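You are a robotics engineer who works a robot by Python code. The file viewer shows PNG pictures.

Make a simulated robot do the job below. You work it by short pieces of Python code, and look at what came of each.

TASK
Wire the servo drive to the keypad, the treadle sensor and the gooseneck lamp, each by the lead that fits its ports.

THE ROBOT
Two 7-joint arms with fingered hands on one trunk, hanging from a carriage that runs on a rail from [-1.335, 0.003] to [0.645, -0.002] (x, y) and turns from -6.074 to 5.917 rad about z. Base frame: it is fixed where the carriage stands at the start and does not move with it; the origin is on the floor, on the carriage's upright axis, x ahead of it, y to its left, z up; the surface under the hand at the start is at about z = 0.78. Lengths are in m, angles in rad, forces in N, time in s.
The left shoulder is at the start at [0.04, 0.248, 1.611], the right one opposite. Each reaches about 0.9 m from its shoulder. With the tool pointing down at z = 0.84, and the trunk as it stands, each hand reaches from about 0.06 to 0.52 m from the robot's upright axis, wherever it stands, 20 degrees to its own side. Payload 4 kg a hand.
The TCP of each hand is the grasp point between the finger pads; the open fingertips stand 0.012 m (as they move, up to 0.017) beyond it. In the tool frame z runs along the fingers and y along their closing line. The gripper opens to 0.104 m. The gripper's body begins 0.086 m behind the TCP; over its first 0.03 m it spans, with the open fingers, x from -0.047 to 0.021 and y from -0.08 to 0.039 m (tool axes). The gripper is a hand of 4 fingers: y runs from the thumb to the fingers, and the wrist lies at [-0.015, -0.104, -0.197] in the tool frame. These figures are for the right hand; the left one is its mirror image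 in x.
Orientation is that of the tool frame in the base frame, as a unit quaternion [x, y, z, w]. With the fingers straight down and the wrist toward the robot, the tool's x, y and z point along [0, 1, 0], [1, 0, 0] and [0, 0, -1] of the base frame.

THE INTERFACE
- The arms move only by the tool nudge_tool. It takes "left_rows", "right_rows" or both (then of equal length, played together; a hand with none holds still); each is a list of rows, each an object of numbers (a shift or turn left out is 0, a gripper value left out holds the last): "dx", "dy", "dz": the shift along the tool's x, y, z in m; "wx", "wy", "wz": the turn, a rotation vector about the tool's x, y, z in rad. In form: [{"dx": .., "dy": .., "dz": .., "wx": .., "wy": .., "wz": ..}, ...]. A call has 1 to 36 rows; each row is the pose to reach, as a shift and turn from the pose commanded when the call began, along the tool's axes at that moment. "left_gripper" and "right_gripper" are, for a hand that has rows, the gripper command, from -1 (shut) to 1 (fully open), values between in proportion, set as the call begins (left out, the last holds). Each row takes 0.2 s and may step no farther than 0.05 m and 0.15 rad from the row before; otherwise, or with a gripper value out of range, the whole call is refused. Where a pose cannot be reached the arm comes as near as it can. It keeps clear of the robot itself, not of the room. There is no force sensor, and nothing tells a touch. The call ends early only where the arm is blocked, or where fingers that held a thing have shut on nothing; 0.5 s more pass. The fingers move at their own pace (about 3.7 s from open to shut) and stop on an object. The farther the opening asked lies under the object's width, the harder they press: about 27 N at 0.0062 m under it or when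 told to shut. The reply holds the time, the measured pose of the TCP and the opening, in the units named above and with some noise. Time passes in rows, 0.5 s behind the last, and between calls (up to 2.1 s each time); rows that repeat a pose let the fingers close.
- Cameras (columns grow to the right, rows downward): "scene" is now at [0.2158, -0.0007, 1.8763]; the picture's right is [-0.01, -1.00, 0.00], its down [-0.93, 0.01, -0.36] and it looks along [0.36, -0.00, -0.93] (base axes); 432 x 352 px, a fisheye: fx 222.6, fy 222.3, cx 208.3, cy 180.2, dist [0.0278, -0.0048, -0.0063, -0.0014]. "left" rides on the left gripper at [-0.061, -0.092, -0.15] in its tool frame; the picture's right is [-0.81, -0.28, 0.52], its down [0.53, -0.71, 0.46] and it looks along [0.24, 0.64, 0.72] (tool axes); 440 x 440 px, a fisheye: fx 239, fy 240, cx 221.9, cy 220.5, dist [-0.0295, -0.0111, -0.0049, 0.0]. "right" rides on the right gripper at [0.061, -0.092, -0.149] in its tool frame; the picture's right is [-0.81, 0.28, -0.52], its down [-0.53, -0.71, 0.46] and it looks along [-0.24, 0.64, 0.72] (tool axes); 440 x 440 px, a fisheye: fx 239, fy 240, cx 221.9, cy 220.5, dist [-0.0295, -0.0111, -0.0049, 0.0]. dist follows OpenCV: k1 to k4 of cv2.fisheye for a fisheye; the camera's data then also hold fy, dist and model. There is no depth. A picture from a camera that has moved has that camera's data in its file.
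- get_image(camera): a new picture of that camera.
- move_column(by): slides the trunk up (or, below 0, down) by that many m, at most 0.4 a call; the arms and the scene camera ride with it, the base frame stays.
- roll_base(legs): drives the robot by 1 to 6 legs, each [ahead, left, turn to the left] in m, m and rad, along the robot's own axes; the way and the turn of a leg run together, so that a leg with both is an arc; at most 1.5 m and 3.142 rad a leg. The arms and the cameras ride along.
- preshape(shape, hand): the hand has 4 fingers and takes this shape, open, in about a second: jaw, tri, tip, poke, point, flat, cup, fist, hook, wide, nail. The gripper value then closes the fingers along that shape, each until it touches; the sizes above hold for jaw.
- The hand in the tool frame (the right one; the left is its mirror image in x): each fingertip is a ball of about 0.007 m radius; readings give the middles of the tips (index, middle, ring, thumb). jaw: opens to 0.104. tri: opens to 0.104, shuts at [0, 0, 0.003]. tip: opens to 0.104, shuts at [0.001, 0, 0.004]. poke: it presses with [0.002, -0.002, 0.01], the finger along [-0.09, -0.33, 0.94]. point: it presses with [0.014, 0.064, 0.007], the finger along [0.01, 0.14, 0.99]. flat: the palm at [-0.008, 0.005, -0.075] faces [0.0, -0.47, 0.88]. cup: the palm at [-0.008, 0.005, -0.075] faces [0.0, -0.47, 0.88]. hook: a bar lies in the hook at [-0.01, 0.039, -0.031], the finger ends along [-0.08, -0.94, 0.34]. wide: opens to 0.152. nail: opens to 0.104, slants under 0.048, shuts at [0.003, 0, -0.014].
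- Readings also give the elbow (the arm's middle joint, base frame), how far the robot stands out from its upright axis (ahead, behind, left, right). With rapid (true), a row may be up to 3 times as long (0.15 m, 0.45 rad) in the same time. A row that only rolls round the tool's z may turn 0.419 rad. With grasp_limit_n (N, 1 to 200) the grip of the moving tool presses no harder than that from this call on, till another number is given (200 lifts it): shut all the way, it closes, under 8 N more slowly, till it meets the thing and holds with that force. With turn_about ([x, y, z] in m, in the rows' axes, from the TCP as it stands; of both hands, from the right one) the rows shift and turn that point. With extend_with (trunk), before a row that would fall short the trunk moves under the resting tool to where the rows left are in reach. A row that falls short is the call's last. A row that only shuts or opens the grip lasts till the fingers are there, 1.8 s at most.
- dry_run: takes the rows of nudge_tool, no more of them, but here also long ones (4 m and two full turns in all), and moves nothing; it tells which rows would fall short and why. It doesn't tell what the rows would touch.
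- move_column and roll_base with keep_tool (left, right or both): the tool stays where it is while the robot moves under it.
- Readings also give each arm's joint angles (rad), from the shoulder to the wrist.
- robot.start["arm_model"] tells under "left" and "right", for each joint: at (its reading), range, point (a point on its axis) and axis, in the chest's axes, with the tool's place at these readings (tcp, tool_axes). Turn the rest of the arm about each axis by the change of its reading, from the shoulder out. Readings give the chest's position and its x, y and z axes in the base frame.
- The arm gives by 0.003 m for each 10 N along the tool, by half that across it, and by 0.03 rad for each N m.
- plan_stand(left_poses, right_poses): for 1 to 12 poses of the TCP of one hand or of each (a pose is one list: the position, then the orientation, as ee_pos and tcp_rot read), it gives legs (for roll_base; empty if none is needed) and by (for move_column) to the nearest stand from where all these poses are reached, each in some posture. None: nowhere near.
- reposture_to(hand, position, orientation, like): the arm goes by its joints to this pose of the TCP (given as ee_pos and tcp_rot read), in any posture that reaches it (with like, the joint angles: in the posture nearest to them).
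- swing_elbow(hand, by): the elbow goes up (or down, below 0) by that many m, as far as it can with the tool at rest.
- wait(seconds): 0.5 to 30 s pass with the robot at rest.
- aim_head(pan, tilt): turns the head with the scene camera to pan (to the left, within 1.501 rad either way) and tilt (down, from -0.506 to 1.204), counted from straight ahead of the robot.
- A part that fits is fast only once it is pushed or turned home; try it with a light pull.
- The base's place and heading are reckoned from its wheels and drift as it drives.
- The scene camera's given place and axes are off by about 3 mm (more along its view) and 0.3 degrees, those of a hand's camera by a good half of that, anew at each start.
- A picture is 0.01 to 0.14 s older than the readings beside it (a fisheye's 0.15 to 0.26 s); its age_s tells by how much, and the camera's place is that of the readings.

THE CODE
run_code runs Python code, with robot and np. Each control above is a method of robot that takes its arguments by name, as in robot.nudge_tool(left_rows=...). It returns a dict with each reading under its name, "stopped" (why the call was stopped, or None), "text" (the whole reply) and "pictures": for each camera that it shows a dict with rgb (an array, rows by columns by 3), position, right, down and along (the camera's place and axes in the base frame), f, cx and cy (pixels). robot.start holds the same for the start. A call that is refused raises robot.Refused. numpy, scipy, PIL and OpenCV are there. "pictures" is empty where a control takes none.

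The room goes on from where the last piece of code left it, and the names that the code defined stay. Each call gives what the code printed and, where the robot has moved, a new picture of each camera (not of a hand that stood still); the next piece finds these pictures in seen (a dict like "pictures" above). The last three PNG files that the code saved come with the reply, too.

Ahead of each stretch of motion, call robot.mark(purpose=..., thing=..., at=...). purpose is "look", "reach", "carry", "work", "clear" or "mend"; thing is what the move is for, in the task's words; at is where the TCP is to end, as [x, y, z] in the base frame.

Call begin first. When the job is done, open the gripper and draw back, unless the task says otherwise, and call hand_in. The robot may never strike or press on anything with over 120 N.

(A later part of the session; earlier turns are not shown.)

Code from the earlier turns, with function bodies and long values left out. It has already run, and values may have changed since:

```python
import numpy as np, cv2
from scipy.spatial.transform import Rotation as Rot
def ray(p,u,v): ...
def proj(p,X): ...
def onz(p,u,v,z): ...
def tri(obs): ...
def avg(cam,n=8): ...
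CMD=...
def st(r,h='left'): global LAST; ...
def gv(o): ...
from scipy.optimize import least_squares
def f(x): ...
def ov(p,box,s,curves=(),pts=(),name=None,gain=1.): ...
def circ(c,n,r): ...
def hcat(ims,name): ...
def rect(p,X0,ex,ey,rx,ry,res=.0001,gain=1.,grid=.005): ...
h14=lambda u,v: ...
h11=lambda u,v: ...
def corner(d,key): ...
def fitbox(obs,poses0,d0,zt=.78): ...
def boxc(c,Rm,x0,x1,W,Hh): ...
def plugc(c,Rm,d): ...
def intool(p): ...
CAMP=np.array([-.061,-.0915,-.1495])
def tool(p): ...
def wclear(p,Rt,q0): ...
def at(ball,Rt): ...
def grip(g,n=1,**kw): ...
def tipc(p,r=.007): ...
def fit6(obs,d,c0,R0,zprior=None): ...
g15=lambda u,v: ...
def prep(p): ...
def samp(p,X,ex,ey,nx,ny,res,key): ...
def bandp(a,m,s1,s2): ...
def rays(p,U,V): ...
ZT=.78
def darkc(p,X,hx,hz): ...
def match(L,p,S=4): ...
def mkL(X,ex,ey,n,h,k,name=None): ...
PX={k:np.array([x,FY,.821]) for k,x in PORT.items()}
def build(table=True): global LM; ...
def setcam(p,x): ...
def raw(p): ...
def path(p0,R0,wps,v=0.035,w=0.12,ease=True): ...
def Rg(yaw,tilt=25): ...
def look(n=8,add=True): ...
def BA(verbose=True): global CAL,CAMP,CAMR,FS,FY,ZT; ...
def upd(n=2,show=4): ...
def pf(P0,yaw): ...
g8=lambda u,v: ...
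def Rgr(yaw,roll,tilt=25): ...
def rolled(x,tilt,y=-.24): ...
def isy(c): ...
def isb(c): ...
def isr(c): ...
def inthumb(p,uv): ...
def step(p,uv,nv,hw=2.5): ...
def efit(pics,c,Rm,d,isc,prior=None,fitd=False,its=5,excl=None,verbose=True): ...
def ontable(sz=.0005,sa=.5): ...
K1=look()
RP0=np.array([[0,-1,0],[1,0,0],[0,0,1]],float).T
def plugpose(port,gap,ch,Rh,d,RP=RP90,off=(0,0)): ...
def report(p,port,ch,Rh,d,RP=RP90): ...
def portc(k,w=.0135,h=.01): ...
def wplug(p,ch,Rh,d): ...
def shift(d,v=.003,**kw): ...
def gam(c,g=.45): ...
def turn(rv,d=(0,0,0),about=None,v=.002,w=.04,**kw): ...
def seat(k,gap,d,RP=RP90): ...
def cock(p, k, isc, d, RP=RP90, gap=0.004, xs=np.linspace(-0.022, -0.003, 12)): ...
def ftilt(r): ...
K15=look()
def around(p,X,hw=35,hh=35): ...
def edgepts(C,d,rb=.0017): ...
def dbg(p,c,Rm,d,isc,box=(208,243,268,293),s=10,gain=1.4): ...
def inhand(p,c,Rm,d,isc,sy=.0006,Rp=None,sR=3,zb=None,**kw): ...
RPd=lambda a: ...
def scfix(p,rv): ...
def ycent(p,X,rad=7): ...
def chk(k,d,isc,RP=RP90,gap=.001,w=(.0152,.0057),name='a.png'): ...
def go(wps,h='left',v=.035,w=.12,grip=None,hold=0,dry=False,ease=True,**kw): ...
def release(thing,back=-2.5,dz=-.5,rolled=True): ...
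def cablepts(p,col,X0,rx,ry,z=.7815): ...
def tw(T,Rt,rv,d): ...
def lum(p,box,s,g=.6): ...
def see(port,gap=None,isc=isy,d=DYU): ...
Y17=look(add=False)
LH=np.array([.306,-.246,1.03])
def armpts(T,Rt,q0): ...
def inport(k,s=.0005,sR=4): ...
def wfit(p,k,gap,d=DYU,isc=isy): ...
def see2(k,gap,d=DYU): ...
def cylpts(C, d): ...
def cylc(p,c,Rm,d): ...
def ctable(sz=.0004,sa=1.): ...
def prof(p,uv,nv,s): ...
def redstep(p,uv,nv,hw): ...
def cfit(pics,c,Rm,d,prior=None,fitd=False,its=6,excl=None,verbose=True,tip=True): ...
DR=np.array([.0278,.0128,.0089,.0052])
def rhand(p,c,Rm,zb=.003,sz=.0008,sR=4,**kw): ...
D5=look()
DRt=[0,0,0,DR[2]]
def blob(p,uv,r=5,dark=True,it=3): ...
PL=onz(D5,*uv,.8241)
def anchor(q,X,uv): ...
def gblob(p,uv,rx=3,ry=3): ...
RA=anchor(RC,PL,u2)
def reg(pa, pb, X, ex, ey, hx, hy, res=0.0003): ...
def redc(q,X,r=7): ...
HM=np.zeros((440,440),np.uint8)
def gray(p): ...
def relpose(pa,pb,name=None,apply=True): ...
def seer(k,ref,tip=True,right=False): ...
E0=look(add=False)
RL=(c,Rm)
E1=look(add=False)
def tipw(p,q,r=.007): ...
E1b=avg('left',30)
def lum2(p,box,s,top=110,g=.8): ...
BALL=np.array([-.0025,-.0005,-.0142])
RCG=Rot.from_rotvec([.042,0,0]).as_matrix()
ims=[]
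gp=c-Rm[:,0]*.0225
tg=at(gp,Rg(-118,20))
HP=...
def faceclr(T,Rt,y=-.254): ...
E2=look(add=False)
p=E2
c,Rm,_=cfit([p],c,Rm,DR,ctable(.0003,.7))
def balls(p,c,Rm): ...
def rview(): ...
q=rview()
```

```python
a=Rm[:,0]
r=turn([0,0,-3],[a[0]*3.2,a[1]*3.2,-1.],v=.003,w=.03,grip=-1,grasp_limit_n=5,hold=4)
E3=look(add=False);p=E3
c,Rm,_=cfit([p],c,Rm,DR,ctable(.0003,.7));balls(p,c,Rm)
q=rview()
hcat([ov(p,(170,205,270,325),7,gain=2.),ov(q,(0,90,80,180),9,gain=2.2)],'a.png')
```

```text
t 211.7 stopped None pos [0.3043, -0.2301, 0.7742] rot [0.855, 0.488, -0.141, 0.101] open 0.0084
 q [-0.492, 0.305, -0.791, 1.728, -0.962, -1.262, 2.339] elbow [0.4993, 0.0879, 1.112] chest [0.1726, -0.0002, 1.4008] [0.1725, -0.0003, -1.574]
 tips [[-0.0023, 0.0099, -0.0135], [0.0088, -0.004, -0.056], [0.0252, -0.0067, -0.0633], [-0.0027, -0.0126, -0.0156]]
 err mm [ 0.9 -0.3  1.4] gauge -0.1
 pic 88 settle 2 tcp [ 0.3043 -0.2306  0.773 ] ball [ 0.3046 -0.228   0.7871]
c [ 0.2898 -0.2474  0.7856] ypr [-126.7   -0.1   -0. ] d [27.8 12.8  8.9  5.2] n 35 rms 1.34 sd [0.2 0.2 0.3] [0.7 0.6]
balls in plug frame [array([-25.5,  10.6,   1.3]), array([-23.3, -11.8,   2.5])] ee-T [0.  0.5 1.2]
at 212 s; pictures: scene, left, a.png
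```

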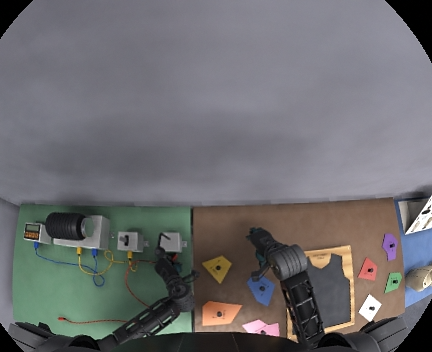

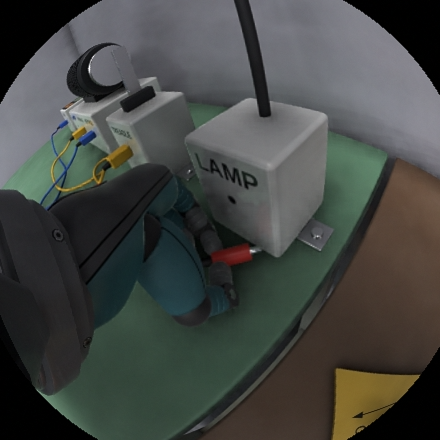

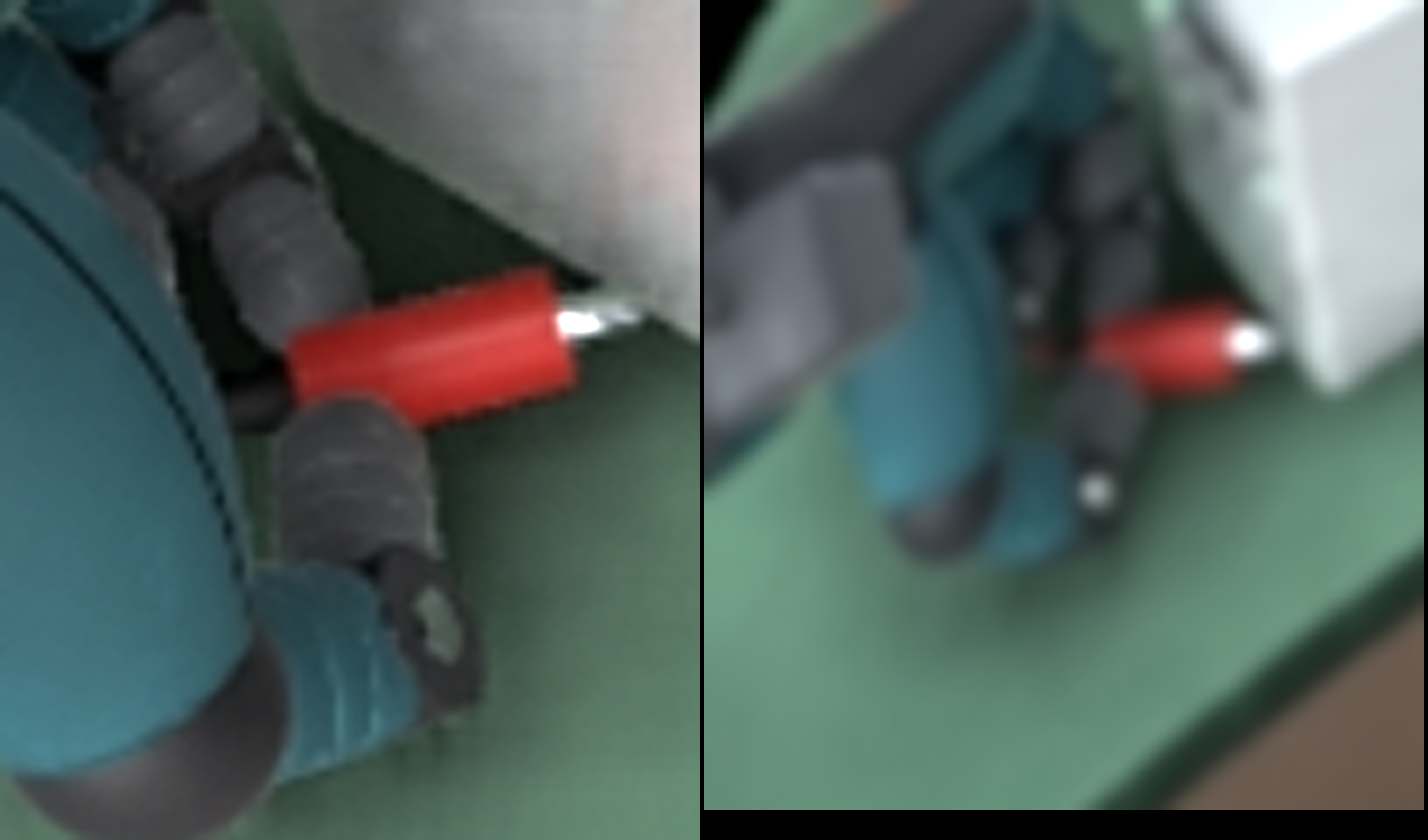

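```python
T,Rt=CMD['left']
r=go([tw(T,Rt,[0,0,3],[6,13,2.5]),tw(T,Rt,[0,0,12],[12,32,2.5]),tw(T,Rt,[0,0,15],[13,39,.7])],v=.009,w=.07)
E4=look(add=False);p=E4
c0=p['T']+p['R']@E3['R'].T@(c-E3['T']);R0_=p['R']@E3['R'].T@Rm
c,Rm,_=cfit([p],c0,R0_,DR,ctable(.0005,1.));balls(p,c,Rm)
q=rview()
hcat([ov(p,(170,205,270,325),7,cylc(p,c,Rm,DR),gain=2.),ov(q,(0,90,80,180),9,gain=2.2)],'a.png')
```

```text
t 213.3 stopped None pos [0.3178, -0.1932, 0.7743] rot [0.785, 0.593, -0.129, 0.121] open 0.0078
 q [-0.565, 0.234, -0.759, 1.709, -1.005, -1.391, 2.52] elbow [0.4746, 0.1093, 1.1187] chest [0.1726, -0.0005, 1.4011] [0.1725, -0.0003, -1.574]
 tips [[-0.0024, 0.0097, -0.0128], [0.0078, -0.0029, -0.0545], [0.025, -0.0055, -0.0611], [-0.0027, -0.0126, -0.0156]]
 err mm [-0.1 -1.5  0.6] gauge 0.3
 pic 89 settle 1 tcp [ 0.3172 -0.1927  0.7723] ball [ 0.3169 -0.1899  0.7864]
c [ 0.3058 -0.2118  0.7862] ypr [-111.8   -0.1   -0.1] d [27.8 12.8  8.9  5.2] n 41 rms 1.09 sd [0.3 0.1 0.5] [0.8 0.7]
balls in plug frame [array([-25.2,  12.4,  -0.7]), array([-23.4,  -9.9,   1.2])] ee-T [ 0.6 -0.5  2. ]
at 213 s; pictures: scene, left, a.png
```

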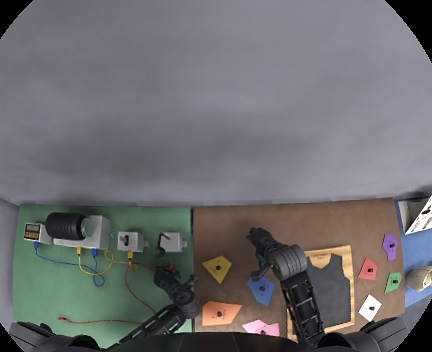

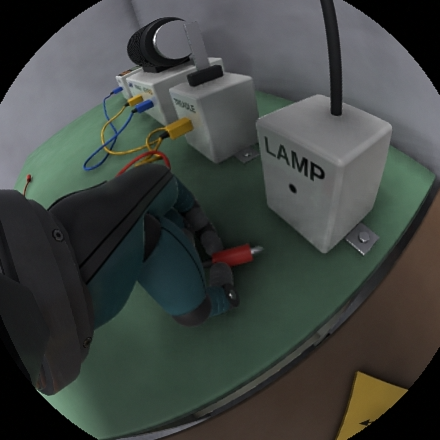

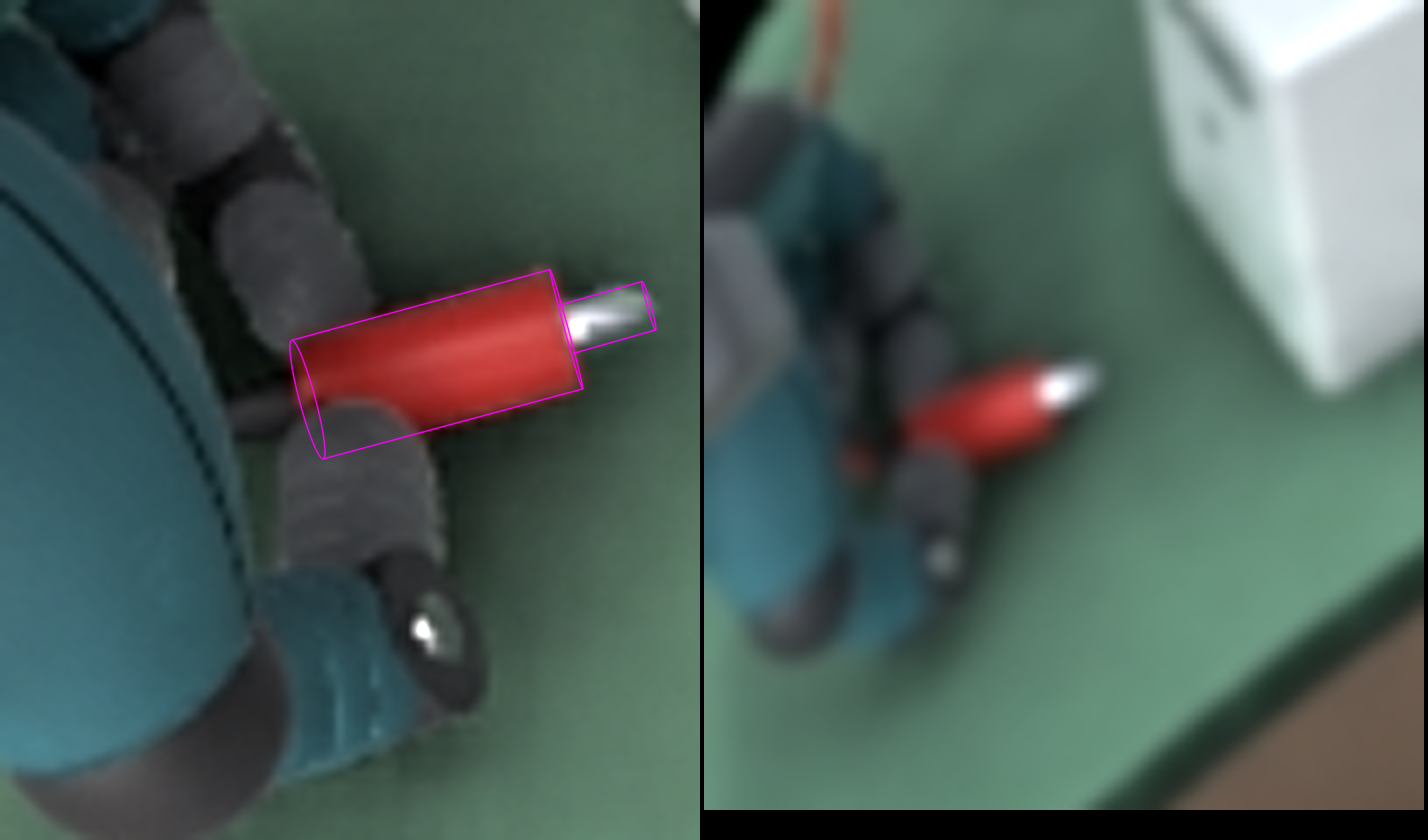

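```python
T,Rt=CMD['left']
r=shift([0,-1,1.],v=.003,grip=gv(.019),hold=2)
gp=c-Rm[:,0]*.0152+Rm[:,1]*.0008;gp[2]=ZT+.0065
r=go([at(gp+[0,0,.004],Rg(-109,10)),at(gp,Rg(-109,9))],v=.004,w=.07)
E5=look(add=False);p=E5
c,Rm,_=cfit([p],c,Rm,DR,ctable(.0003,.7));balls(p,c,Rm);print(np.array(LAST['chest axes'])[2],LAST['chest position'])
q=rview()
hcat([ov(p,(170,205,270,325),7,cylc(p,c,Rm,DR),gain=2.),ov(q,(0,90,80,180),9,gain=2.2)],'a.png')
```

```text
t 214.5 stopped None pos [0.3181, -0.1929, 0.7744] rot [0.785, 0.593, -0.13, 0.12] open 0.0209
 q [-0.565, 0.234, -0.759, 1.712, -1.004, -1.391, 2.517] elbow [0.4765, 0.111, 1.1193] chest [0.1726, -0.0003, 1.401] [0.1725, -0.0003, -1.574]
 tips [[-0.0029, 0.0164, -0.0134], [0.0078, -0.0029, -0.0545], [0.025, -0.0055, -0.0611], [-0.0029, -0.0197, -0.017]]
 err mm [0.9 0.8 1.1] gauge 0.0
t 215.9 stopped None pos [0.3139, -0.1962, 0.7737] rot [0.809, 0.582, -0.048, 0.064] open 0.0194
 q [-0.471, 0.222, -0.791, 1.712, -0.85, -1.536, 2.297] elbow [0.4707, 0.0841, 1.1064] chest [0.1724, -0.0003, 1.4012] [0.1725, -0.0003, -1.574]
 tips [[-0.0026, 0.0174, -0.0135], [0.0085, -0.004, -0.0487], [0.0252, -0.0072, -0.0564], [-0.0034, -0.0167, -0.016]]
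 err mm [0.6 1.9 2.6] gauge 0.0
 pic 90 settle 2 tcp [ 0.313  -0.1962  0.7723] ball [ 0.3118 -0.1961  0.7866]
c [ 0.3028 -0.2099  0.7855] ypr [-128.2   -0.4   -0.1] d [27.8 12.8  8.9  5.2] n 31 rms 1.22 sd [0.3 0.1 0.3] [0.7 0.6]
balls in plug frame [array([-22.3,  15.5,   1.5]), array([-10.3, -16.5,   2.3])] ee-T [ 0.9 -0.   1.4]
[0.0002 0.     1.    ] [0.1724, -0.0003, 1.4012]
at 216 s; pictures: scene, left, a.png
```

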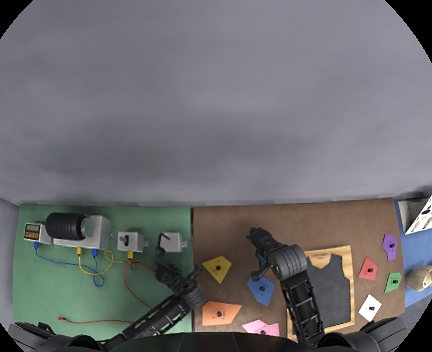

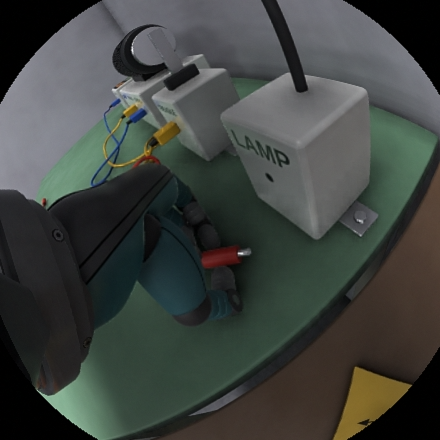

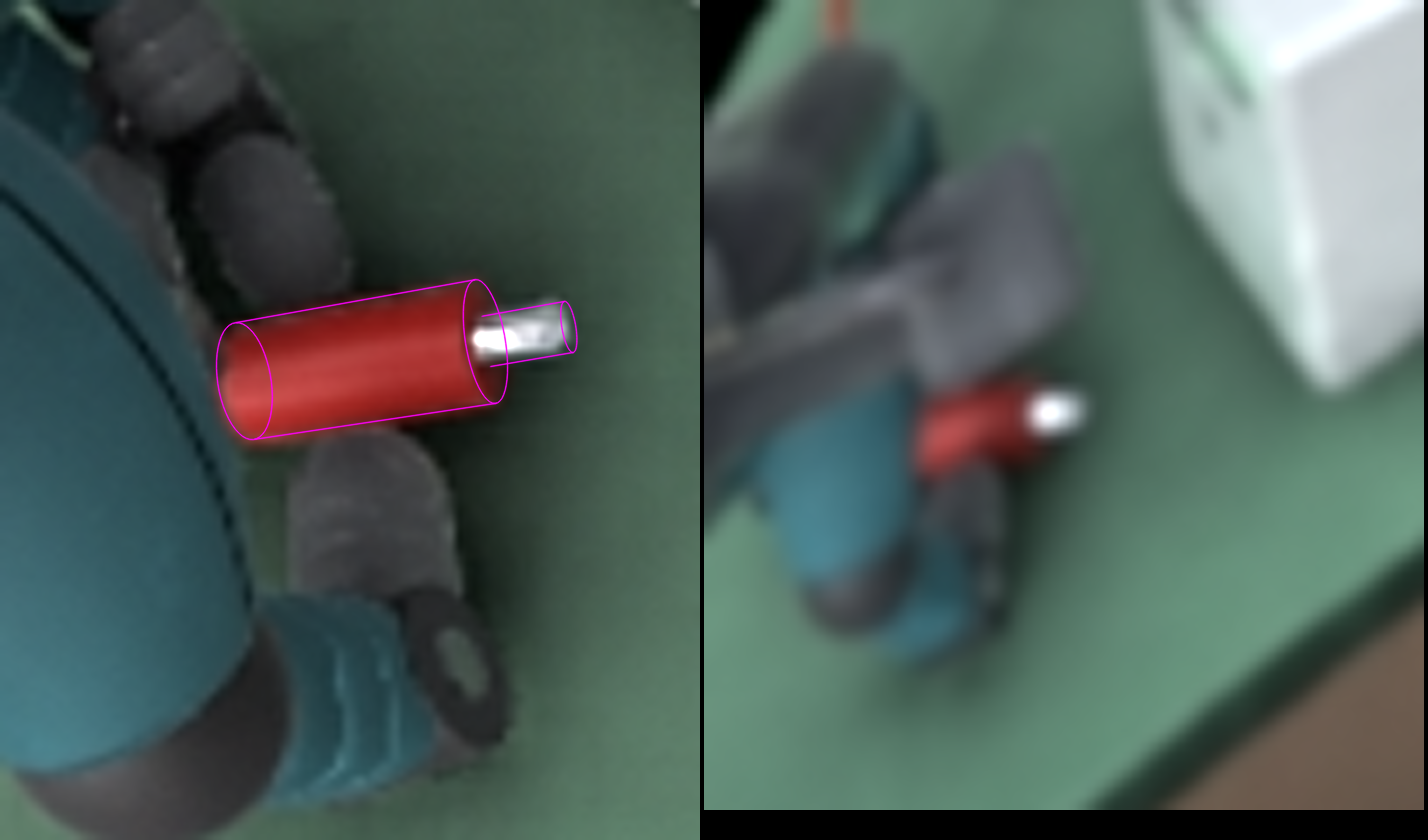

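```python
a=Rm[:,0];b=Rm[:,1]
T,Rt=CMD['left'];d_=a*1.0+b*.3
print(faceclr(*tw(T,Rt,[0,0,-16],d_)))
r=go([tw(T,Rt,[0,0,-13],d_+[0,0,1.]),tw(T,Rt,[0,0,-16],d_+[0,0,-1.8])],v=.003,w=.08)
r=grip(-1,n=1,grasp_limit_n=5)
if r['left_opening']>.0115: r=grip(-1,n=2)
E6=look(add=False);p=E6
c,Rm,_=cfit([p],c,Rm,DR,ctable(.0004,.7));balls(p,c,Rm);print(np.array(LAST['chest axes'])[2],LAST['chest position'])
q=rview()
hcat([ov(p,(170,205,270,325),7,cylc(p,c,Rm,DR),gain=2.),ov(q,(0,90,80,180),9,gain=2.2)],'a.png')
```

```text
[np.float64(37.9), np.float64(30.9), np.float64(25.6), np.float64(31.8), np.float64(74.7)]
t 217.5 stopped None pos [0.3124, -0.2001, 0.7736] rot [0.882, 0.464, -0.059, 0.052] open 0.0199
 q [-0.468, 0.346, -0.853, 1.766, -0.85, -1.401, 2.166] elbow [0.5118, 0.0793, 1.1115] chest [0.1724, -0.0005, 1.4012] [0.1725, -0.0003, -1.574]
 tips [[-0.0026, 0.0174, -0.0135], [0.0085, -0.004, -0.0487], [0.0252, -0.0072, -0.0564], [-0.0018, -0.0165, -0.0165]]
 err mm [-0.2 -2.6  3.1] gauge 0.2
t 218.8 stopped None pos [0.3126, -0.1988, 0.7725] rot [0.883, 0.462, -0.058, 0.054] open 0.0103
 q [-0.468, 0.346, -0.855, 1.763, -0.853, -1.4, 2.169] elbow [0.5118, 0.0793, 1.1115] chest [0.1725, -0.0002, 1.4011] [0.1725, -0.0003, -1.574]
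 tips [[-0.0036, 0.0103, -0.0142], [0.0087, -0.0041, -0.0519], [0.0243, -0.0065, -0.0596], [-0.0028, -0.0131, -0.0178]]
 pic 91 settle 1 tcp [ 0.3129 -0.1982  0.7714] ball [ 0.3118 -0.1979  0.7857]
c [ 0.3041 -0.2084  0.7854] ypr [-127.4    0.3   -0.1] d [27.8 12.8  8.9  5.2] n 31 rms 1.47 sd [0.3 0.2 0.4] [0.7 0.8]
balls in plug frame [array([-12.5,  10.6,   0.9]), array([-12.7, -13. ,   3.4])] ee-T [-0.3 -0.6  1.1]
[ 0.0001 -0.0001  1.    ] [0.1725, -0.0002, 1.4011]
at 219 s; pictures: scene, left, a.png
```

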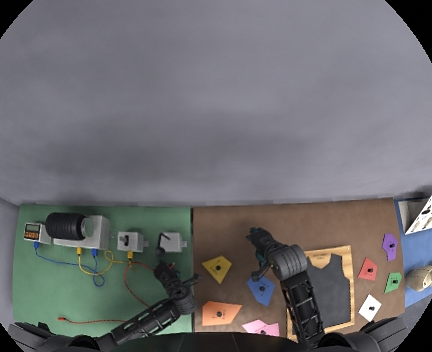

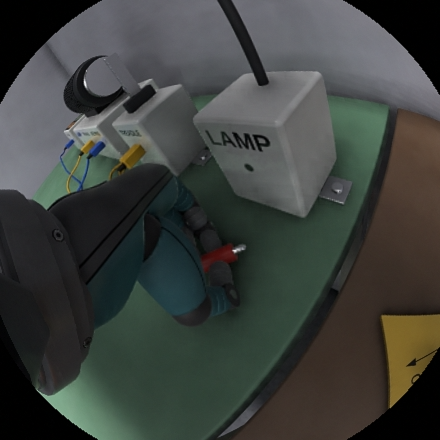

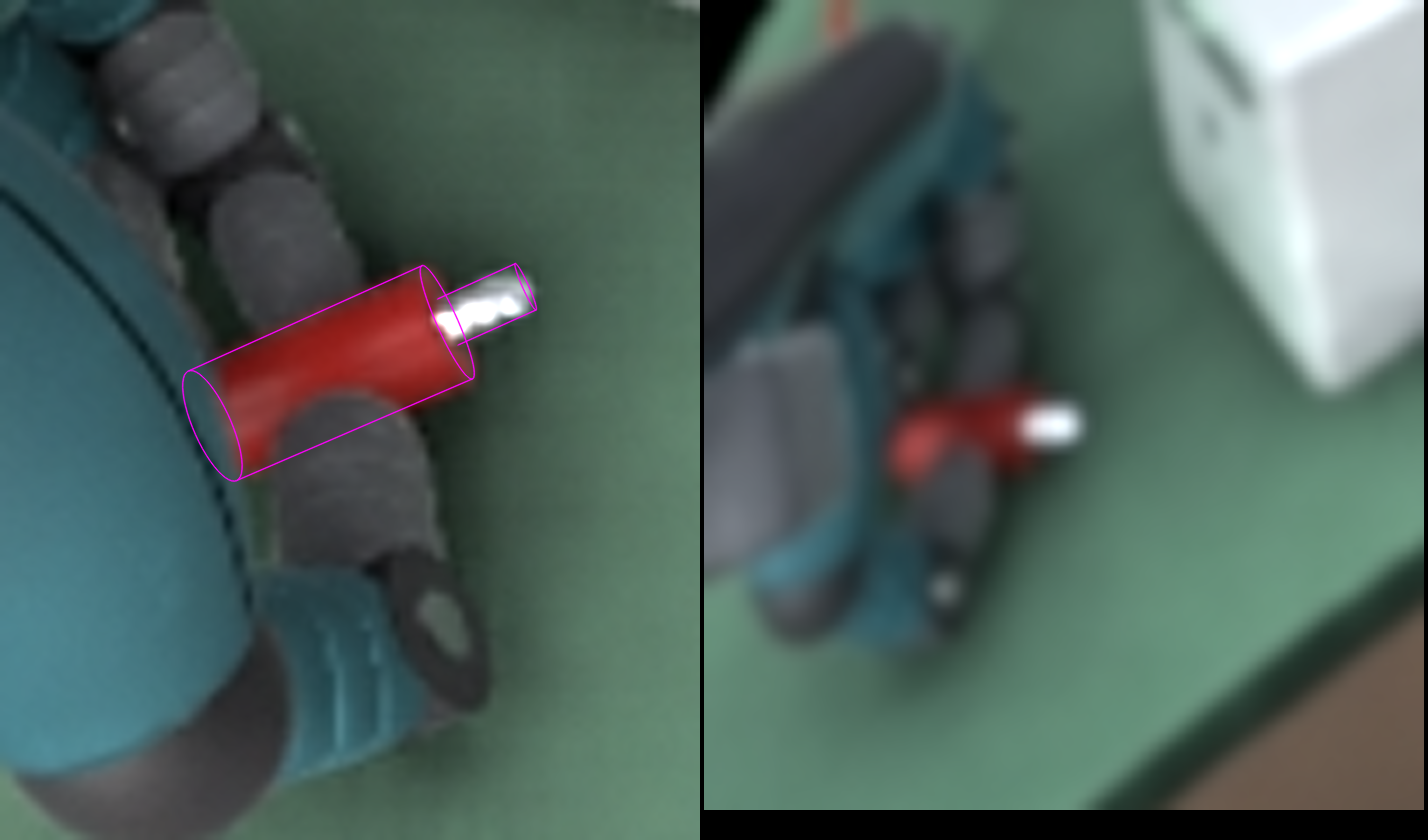

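```python
ch=p['R'].T@(c-p['T']);Rh=p['R'].T@Rm;chT,RhT=ch.copy(),Rh.copy()
robot.mark(purpose='carry',thing='red lead plug to the gooseneck lamp port',at=plugpose('lamp',.002,ch,Rh,DRt,RP=RP0)[0].tolist())
r=shift([0,-.5,6],v=.003,grip=-1,grasp_limit_n=13,hold=1)
E7=look(add=False);p=E7
inthumb_tip=inthumb
def inthumb(p,uv):
    if 'tips' not in p: return False
    if p['tips'][3][2]>-.006: return inthumb_tip(p,uv)
    c0=proj(intool(p),p['tips'][3])
    poly=np.array([(140,205),(175,215),(196,242),(203,262),(206,290),(200,325),(130,280)],np.float32)
    return np.hypot(*(uv-c0))<12.5 or (abs(uv[0]-c0[0])<12.5 and uv[1]>c0[1]) or cv2.pointPolygonTest(poly,(float(uv[0]),float(uv[1])),True)>=-1.5
c_,R_=rhand(p,ch,Rh,zb=.0015,sz=.001)
q=rview()
hcat([ov(E6,(180,215,260,310),7,cylc(E6,E6['T']+E6['R']@ch,E6['R']@Rh,DR),gain=2.),ov(p,(180,215,260,310),7,cylc(p,p['T']+p['R']@ch,p['R']@Rh,DR),gain=2.),ov(q,(0,100,60,174),9,gain=2.2)],'a.png')
```

```text
t 219.9 stopped None pos [0.3144, -0.1988, 0.7758] rot [0.883, 0.463, -0.056, 0.054] open 0.0068
 q [-0.475, 0.349, -0.852, 1.778, -0.855, -1.408, 2.161] elbow [0.5101, 0.0803, 1.1145] chest [0.1727, -0.0002, 1.4011] [0.1725, -0.0003, -1.574]
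 tips [[-0.0033, 0.0102, -0.0128], [0.0083, -0.0018, -0.0591], [0.0256, -0.004, -0.0657], [-0.0025, -0.013, -0.0151]]
 err mm [ 1.5 -0.1 -1.6] gauge -0.1
 pic 92 settle 1 tcp [ 0.3153 -0.1987  0.776 ] ball [ 0.3141 -0.1983  0.7904]
c [-0.0151 -0.0017 -0.0099] ypr [-177.3  -10.5  177.2] d [27.8 12.8  8.9  5.2] n 34 rms 1.41 sd [0.2 0.5 0.8] [2.1 1.5]
  balls in plug frame [-12.7  11.3   1.1] [-12.8 -12.    2.3] cam [ 24.5 -96.9 142.8]
at 220 s; pictures: scene, left, a.png
```

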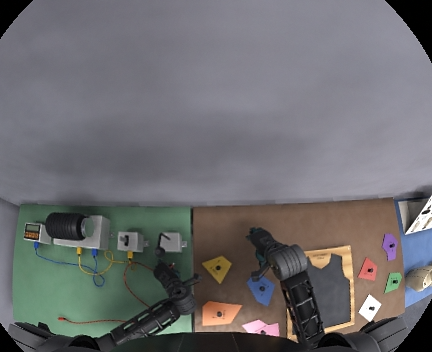

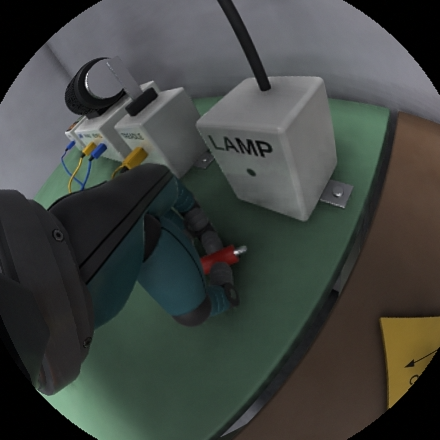

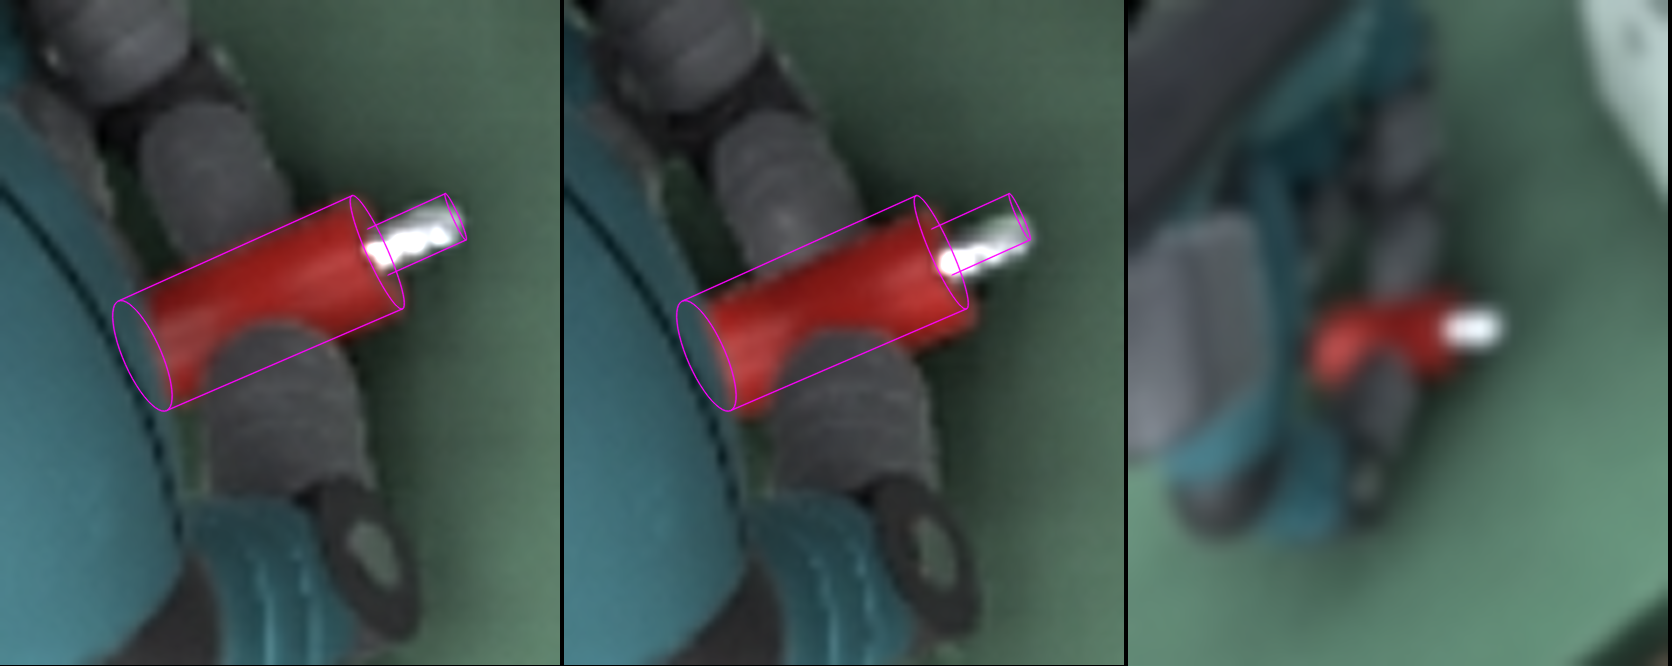

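```python
ch,Rh=c_,R_
T,Rt=CMD['left']
r=go([tw(T,Rt,[0,0,14],[-3,-3,5])],v=.004,w=.07,grip=-1,grasp_limit_n=17,hold=1)
E8=look(add=False);p=E8
c_,R_=rhand(p,ch,Rh,zb=.0015,sz=.001)
q=rview()
hcat([ov(E7,(180,215,260,310),7,cylc(E7,E7['T']+E7['R']@ch,E7['R']@Rh,DR),gain=2.),ov(p,(180,215,260,310),7,cylc(p,p['T']+p['R']@ch,p['R']@Rh,DR),gain=2.),ov(q,(0,100,60,174),9,gain=2.2)],'a.png')
obs=[(v,*blob(v,proj(v,PL),r=6 if v is not D5 else 5)) for v in (D5,E0,E1,E2,E3,E4,E5,E6,E7,E8)]
X,e=tri(obs);print(X,np.round(np.array(e)*1e3,1),PL)
print([(onz(*o,.8241)*1e3).round(1)[:2].tolist() for o in obs])
```

```text
t 221.4 stopped None pos [0.312, -0.2015, 0.7796] rot [0.82, 0.567, -0.047, 0.063] open 0.007
 q [-0.466, 0.234, -0.801, 1.738, -0.85, -1.539, 2.26] elbow [0.4765, 0.0826, 1.1063] chest [0.1726, -0.0002, 1.4006] [0.1725, -0.0003, -1.574]
 tips [[-0.0033, 0.0102, -0.0128], [0.0083, -0.0018, -0.0591], [0.0256, -0.004, -0.0657], [-0.0025, -0.013, -0.0151]]
 err mm [-0.3 -0.1 -1.4] gauge -0.1
 pic 93 settle 2 tcp [ 0.3115 -0.202   0.7793] ball [ 0.3102 -0.2019  0.7936]
c [-0.0154 -0.0013 -0.0093] ypr [179.5 -14.8 178. ] d [27.8 12.8  8.9  5.2] n 29 rms 0.86 sd [0.2 0.6 0.9] [2.6 1.8]
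  balls in plug frame [-12.4  11.6   0.8] [-14.  -11.7   1.9] cam [  8.1 -98.2 144.5]
[ 0.3048 -0.254   0.8237] [0.2 1.  1.1 0.9 0.9 2.4 1.2 0.8 2.3 0.6] [ 0.3048 -0.2537  0.8241]
[[304.8, -253.7], [303.7, -254.1], [304.0, -254.7], [303.4, -253.7], [304.5, -254.7], [304.1, -250.8], [302.8, -253.5], [305.6, -254.0], [307.6, -254.4], [305.3, -254.2]]
at 221 s; pictures: scene, left, a.png
```

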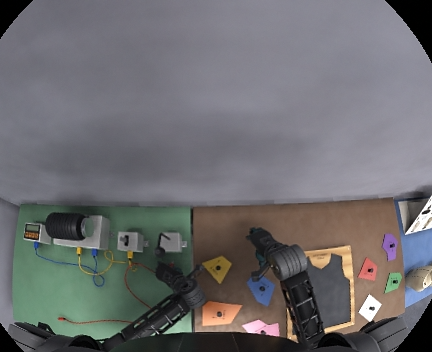

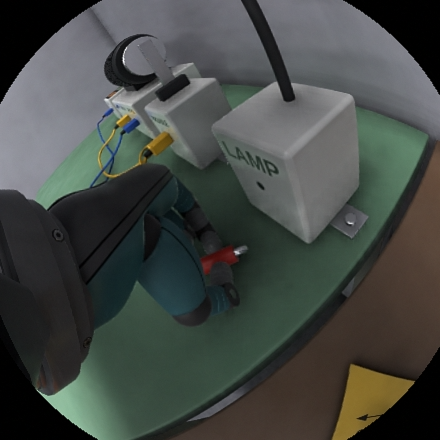

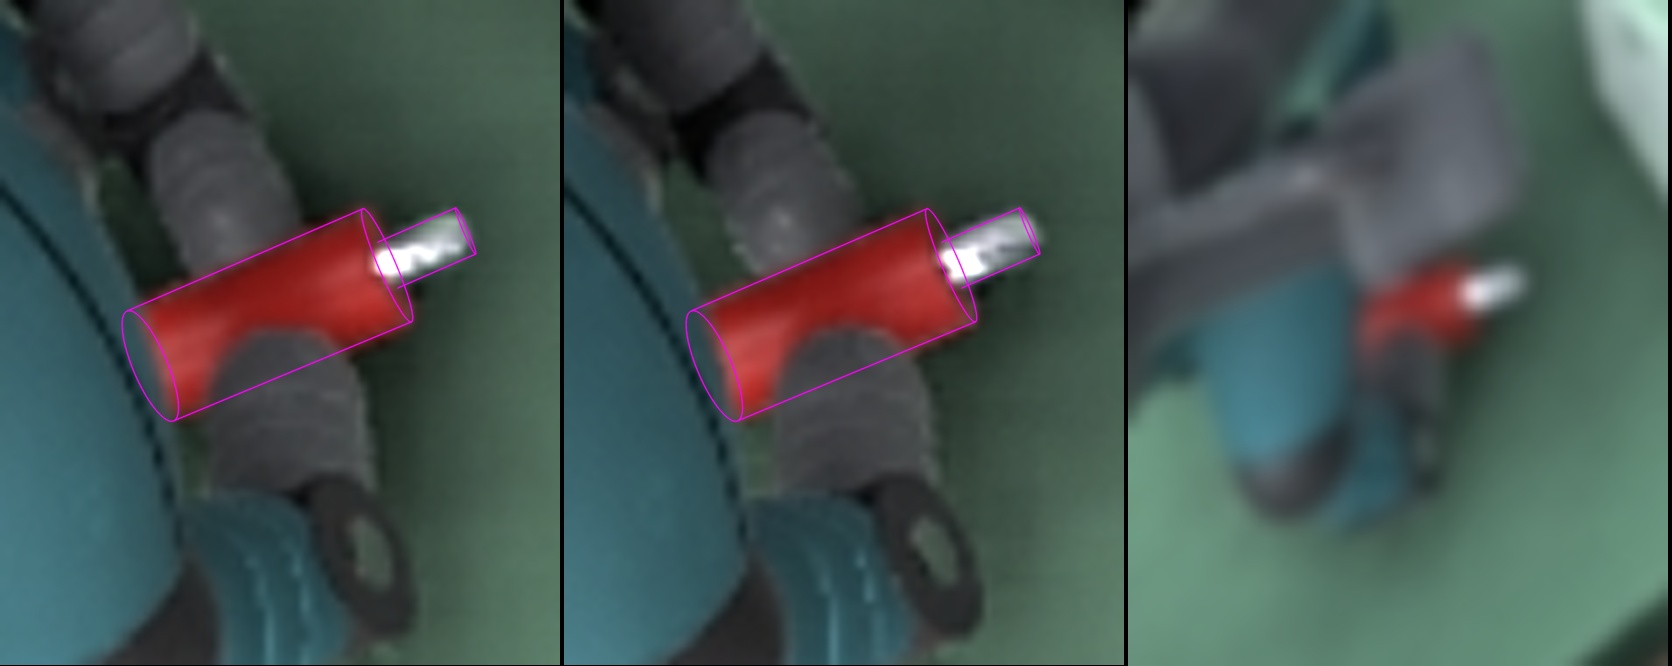

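```python
ch,Rh=rhand(E7,ch,RhT,zb=.0017,sz=.0008,sR=1.2)
t1=plugpose('lamp',.03,ch,Rh,DRt,RP=Rot.from_rotvec(np.radians([0,0,-12])).as_matrix()@RP0,off=(-.002,0))
r=go([t1],v=.009,w=.07,hold=1)
E9=look(add=False);p=E9;setcam(p,np.r_[(p['ee']-p['T0'])/2,0,0,0])
uv9=blob(p,proj(p,PL));X=onz(p,*uv9,.8241);print('port seen at',X,PL)
setcam(p,np.r_[(p['ee']-p['T0'])/2+PL-X,0,0,0]);CMD['left']=(p['T'],p['R'])
c_,R_=rhand(p,ch,Rh,zb=.0017,sz=.0008,sR=1.5);report(p,'lamp',c_,R_,DRt,RP0)
q=rview();p['rc']=q
cu=lambda q:[circ(PL,[0,1,0],.0035)]+cylc(q,p['T']+p['R']@ch,p['R']@Rh,DR)
hcat([ov(p,(180,195,300,300),7,cu(p),gain=1.6),ov(q,(10,80,80,140),12,cu(q),gain=1.8)],'a.png')
```

```text
c [-0.0152 -0.0018 -0.0101] ypr [-176.7   -9.3  177.1] d [27.8 12.8  8.9  5.2] n 34 rms 1.41 sd [0.2 0.4 0.6] [0.9 0.7]
  balls in plug frame [-12.8  11.2   1.2] [-12.6 -12.1   2.4] cam [ 28.6 -96.6 142. ]
t 223.1 stopped None pos [0.3091, -0.2007, 0.8137] rot [0.757, 0.648, -0.052, 0.067] open 0.007
 q [-0.504, 0.159, -0.747, 1.826, -0.862, -1.667, 2.307] elbow [0.4507, 0.0948, 1.1082] chest [0.1726, -0.0003, 1.4006] [0.1725, -0.0003, -1.574]
 tips [[-0.0033, 0.0102, -0.0128], [0.0083, -0.0018, -0.0591], [0.0256, -0.004, -0.0657], [-0.0025, -0.013, -0.0151]]
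 err mm [0.2 1.5 2. ] gauge 0.1
 pic 94 settle 5 tcp [ 0.3085 -0.2021  0.8134] ball [ 0.3075 -0.202   0.8278]
port seen at [ 0.3048 -0.2545  0.8241] [ 0.3048 -0.2537  0.8241]
c [-0.0144 -0.0016 -0.0099] ypr [-177.2  -10.8  177.2] d [27.8 12.8  8.9  5.2] n 31 rms 1.24 sd [0.2 0.4 0.6] [1.1 0.8]
  balls in plug frame [-12.   11.3   1.3] [-12.1 -12.    2.4] cam [ 24.6 -97.  143. ]
  tip-port mm [-1.69 32.29  1.33] ang(x,y,z) deg [  1.3   0.3 -11.5]
at 223 s; pictures: scene, left, a.png
```

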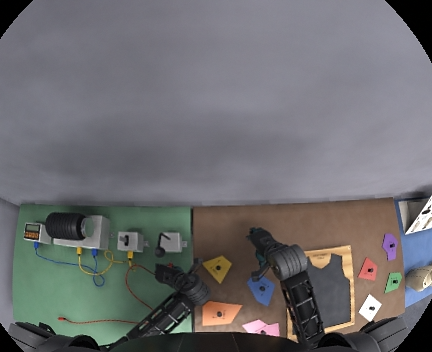

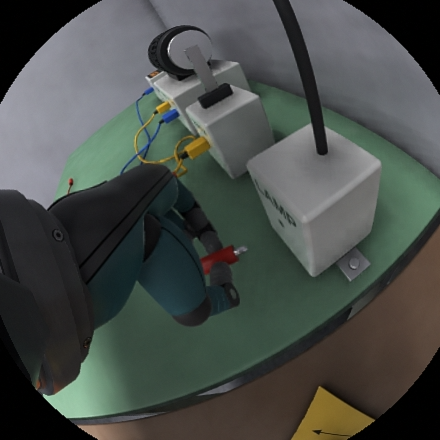

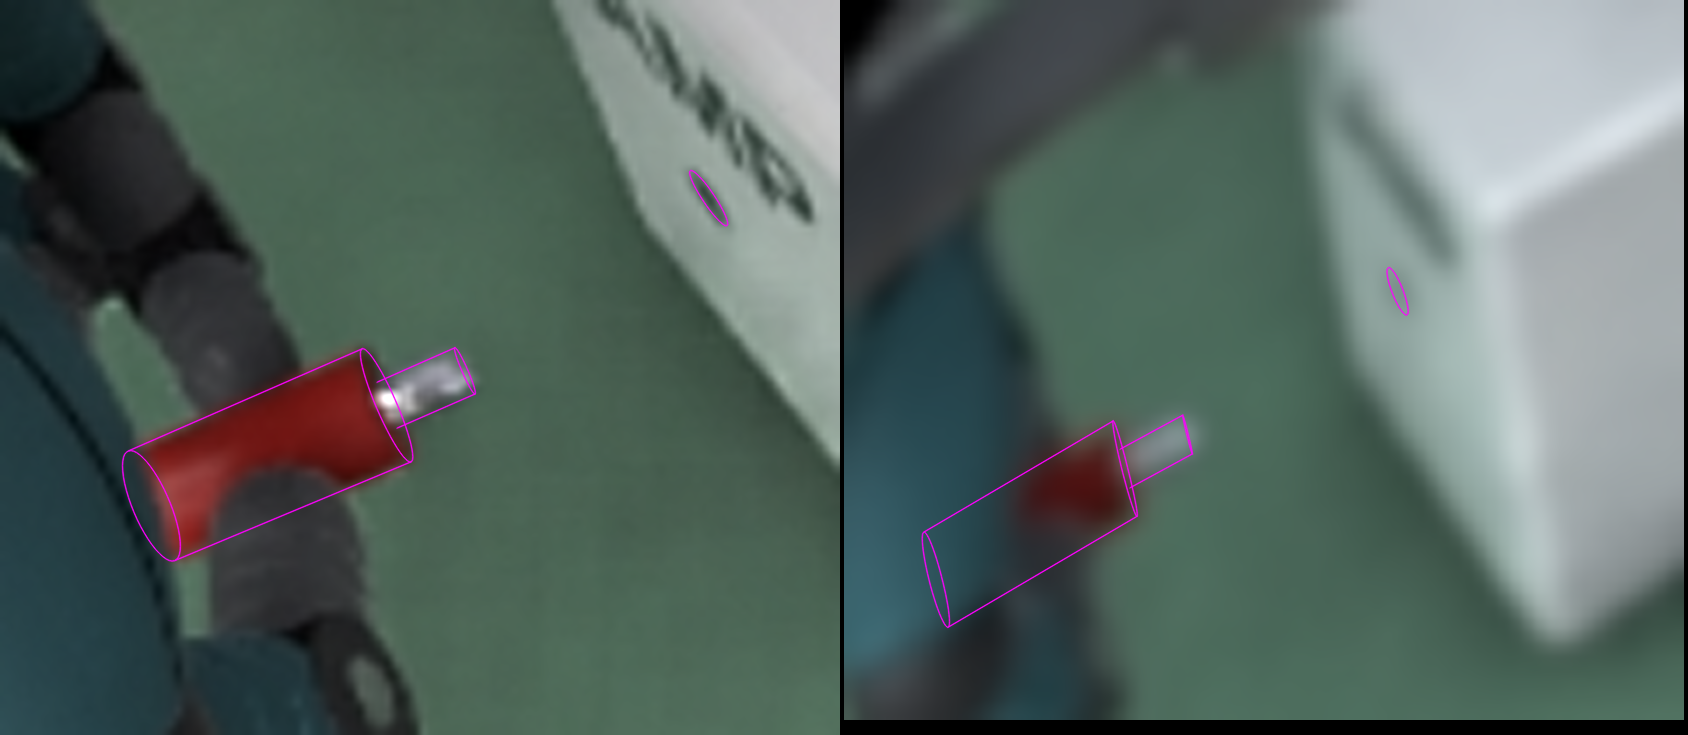

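```python
UV=np.stack(np.meshgrid(np.arange(440),np.arange(440)),-1).astype(float)
def rays(p):
    x=(UV[...,0]-p['cx'])/p['f'];y=(UV[...,1]-p['cy'])/p['fy'];td=np.hypot(x,y)+1e-9;k=p['dist'];t=np.minimum(td,1.15);tdc=t.copy()
    for i in range(12):t-=(t*(1+k[0]*t**2+k[1]*t**4+k[2]*t**6+k[3]*t**8)-tdc)/(1+3*k[0]*t**2+5*k[1]*t**4+7*k[2]*t**6+9*k[3]*t**8)
    s=np.sin(t)/td;return (x*s)[...,None]*p['right']+(y*s)[...,None]*p['down']+np.cos(t)[...,None]*p['along']
cv2.fillPoly(HM,[np.array([(170,300),(200,335),(235,330),(250,300),(256,240),(230,232),(205,190)],np.int32)],0)
def tracks(pa,pb,zs=(.781,.86)):
    A0,B=gray(pa),gray(pb);D=rays(pb);o=pb['position'];out={}
    f1=cv2.goodFeaturesToTrack(B,250,.004,7,mask=HM,blockSize=5)
    for z in zs:
        s=np.where(D[...,2]<-.05,np.minimum((z-o[2])/np.minimum(D[...,2],-.05),1.),1.);M=proj(pa,o+D*s[...,None]).astype(np.float32)
        A=cv2.remap(A0,M[...,0],M[...,1],cv2.INTER_CUBIC);kw=dict(winSize=(9,9),criteria=(3,40,.005),flags=cv2.OPTFLOW_USE_INITIAL_FLOW)
        f0,s1,_=cv2.calcOpticalFlowPyrLK(B,A,f1,f1.copy(),maxLevel=1,**kw);f2,s2,_=cv2.calcOpticalFlowPyrLK(A,B,f0,f1.copy(),maxLevel=0,**kw)
        for i in np.where((s1[:,0]>0)&(s2[:,0]>0)&(np.linalg.norm(f2-f1,axis=2)[:,0]<.15))[0]:
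            w=tuple(map(float,f0[i,0]))
            if not(2<w[0]<437 and 2<w[1]<437):continue
            ua=np.array([cv2.getRectSubPix(np.ascontiguousarray(M[...,k]),(1,1),w)[0,0] for k in(0,1)]);u=np.round(ua).astype(int)
            if not(0<=u[0]<440 and 0<=u[1]<440 and HM[u[1],u[0]]):continue
            cc=np.corrcoef(cv2.getRectSubPix(A,(9,9),w).ravel(),cv2.getRectSubPix(B,(9,9),tuple(map(float,f1[i,0]))).ravel())[0,1]
            if cc>.9 and (i not in out or cc>out[i][0]):out[i]=(cc,ua,f1[i,0])
    return np.array([v[1] for v in out.values()]),np.array([v[2] for v in out.values()])
def relpose(refs,pb):
    refs=refs if isinstance(refs,list) else [refs];setcam(pb,np.zeros(6));S=[]
    for pa in refs:
        ua,ub=tracks(pa,pb);S.append((pa['position'],np.array([ray(pa,*u)[1] for u in ua]),np.array([ray(pb,*u)[1] for u in ub])))
    mu=np.r_[(pb['ee']-pb['T0'])/2,0,0,0]
    def f(x):
        Q=Rot.from_rotvec(x[3:]).as_matrix();E=[]
        for o,da,db in S:
            n=np.cross(pb['T0']+x[:3]+Q@pb['R0']@CAMP-o,da);n/=np.linalg.norm(n,axis=1)[:,None];E.append((n*(db@Q.T)).sum(1)*239/.2)
        e=np.concatenate(E);return np.r_[np.sign(e)*np.sqrt(2*np.log1p(e**2/2)),(x-mu)/([.0012]*3+[.004]*3)]
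    s=least_squares(f,mu,x_scale=[.001]*3+[.004]*3);sd=np.sqrt(np.diag(np.linalg.inv(s.jac.T@s.jac)))
    print('  relpose n',[len(a[1]) for a in S],'corr',(s.x*1e3).round(1),'prior',(mu[:3]*1e3).round(1),'sd',(sd*1e3).round(2),'med',np.median(np.abs(s.fun[:-6])).round(2));setcam(pb,s.x)
tgt=plugpose('lamp',.004,ch,Rh,DRt,RP=Rot.from_rotvec(np.radians([-1,0,1])).as_matrix()@RP0,off=(0,0))
r=go([tgt],v=.008,w=.06,hold=1)
def seer(k,ref,fit=True,right=True):
    p=look(add=False);relpose(ref,p);CMD['left']=(p['T'],p['R'])
    report(p,k,ch,Rh,DRt,RP0)
    c_,R_=rhand(p,ch,Rh,zb=.0017,sz=.0008,sR=2.5,tip=False,excl=None if fit else (lambda p,X,uv,part,kind:kind=='front'))
    report(p,k,c_,R_,DRt,RP0)
    bx=(188,222,268,300);ax=[circ(PX[k],[0,1,0],.0035),[PX[k],PX[k]+[0,.045,0]]]
    ims=[ov(p,bx,8,gain=1.6),ov(p,bx,8,ax+cylc(p,p['T']+p['R']@ch,p['R']@Rh,DR),gain=1.6)];hcat(ims,'b.png')
    if right:
        q=rview();hcat([ov(q,around(q,PL+[0,.012,0],26,20),13,cu,gain=1.7) for cu in ([],ax+cylc(q,p['T']+p['R']@ch,p['R']@Rh,DR))],'c.png');p['rc']=q
    return p,c_,R_
E10,c_,R_=seer('lamp',E9)
```

```text
t 224.6 stopped None pos [0.3055, -0.2293, 0.8107] rot [0.679, 0.729, -0.044, 0.078] open 0.007
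 q [-0.433, 0.019, -0.656, 1.726, -0.852, -1.744, 2.386] elbow [0.4076, 0.0731, 1.0966] chest [0.1726, -0.0003, 1.4006] [0.1725, -0.0003, -1.574]
 tips [[-0.0033, 0.0102, -0.0128], [0.0083, -0.0018, -0.0591], [0.0256, -0.004, -0.0657], [-0.0025, -0.013, -0.0151]]
 err mm [-0.4 -1.7 -0.6] gauge 0.0
 pic 95 settle 2 tcp [ 0.3056 -0.2286  0.8084] ball [ 0.3046 -0.2286  0.8228]
  relpose n [30] corr [ 1.  -0.4  2.5 -1.3 -1.6 -2.4] prior [-0.1 -0.4  1.1] sd [0.14 1.19 0.25 2.84 0.65 1.81] med 0.57
  tip-port mm [ 0.61  2.59 -0.46] ang(x,y,z) deg [-0.8  0.   0.8]
c [-0.0136 -0.0013 -0.0101] ypr [-178.4  -10.4  177.4] d [27.8 12.8  8.9  5.2] n 20 rms 0.96 sd [0.2 0.5 0.7] [1.9 1.4]
  balls in plug frame [-10.9  11.2   1.2] [-11.5 -12.1   2.4] cam [ 24.6 -97.7 142.7]
  tip-port mm [ 1.2   4.18 -0.85] ang(x,y,z) deg [0.2 0.  2.6]
at 225 s; pictures: scene, left, b.png, c.png
```

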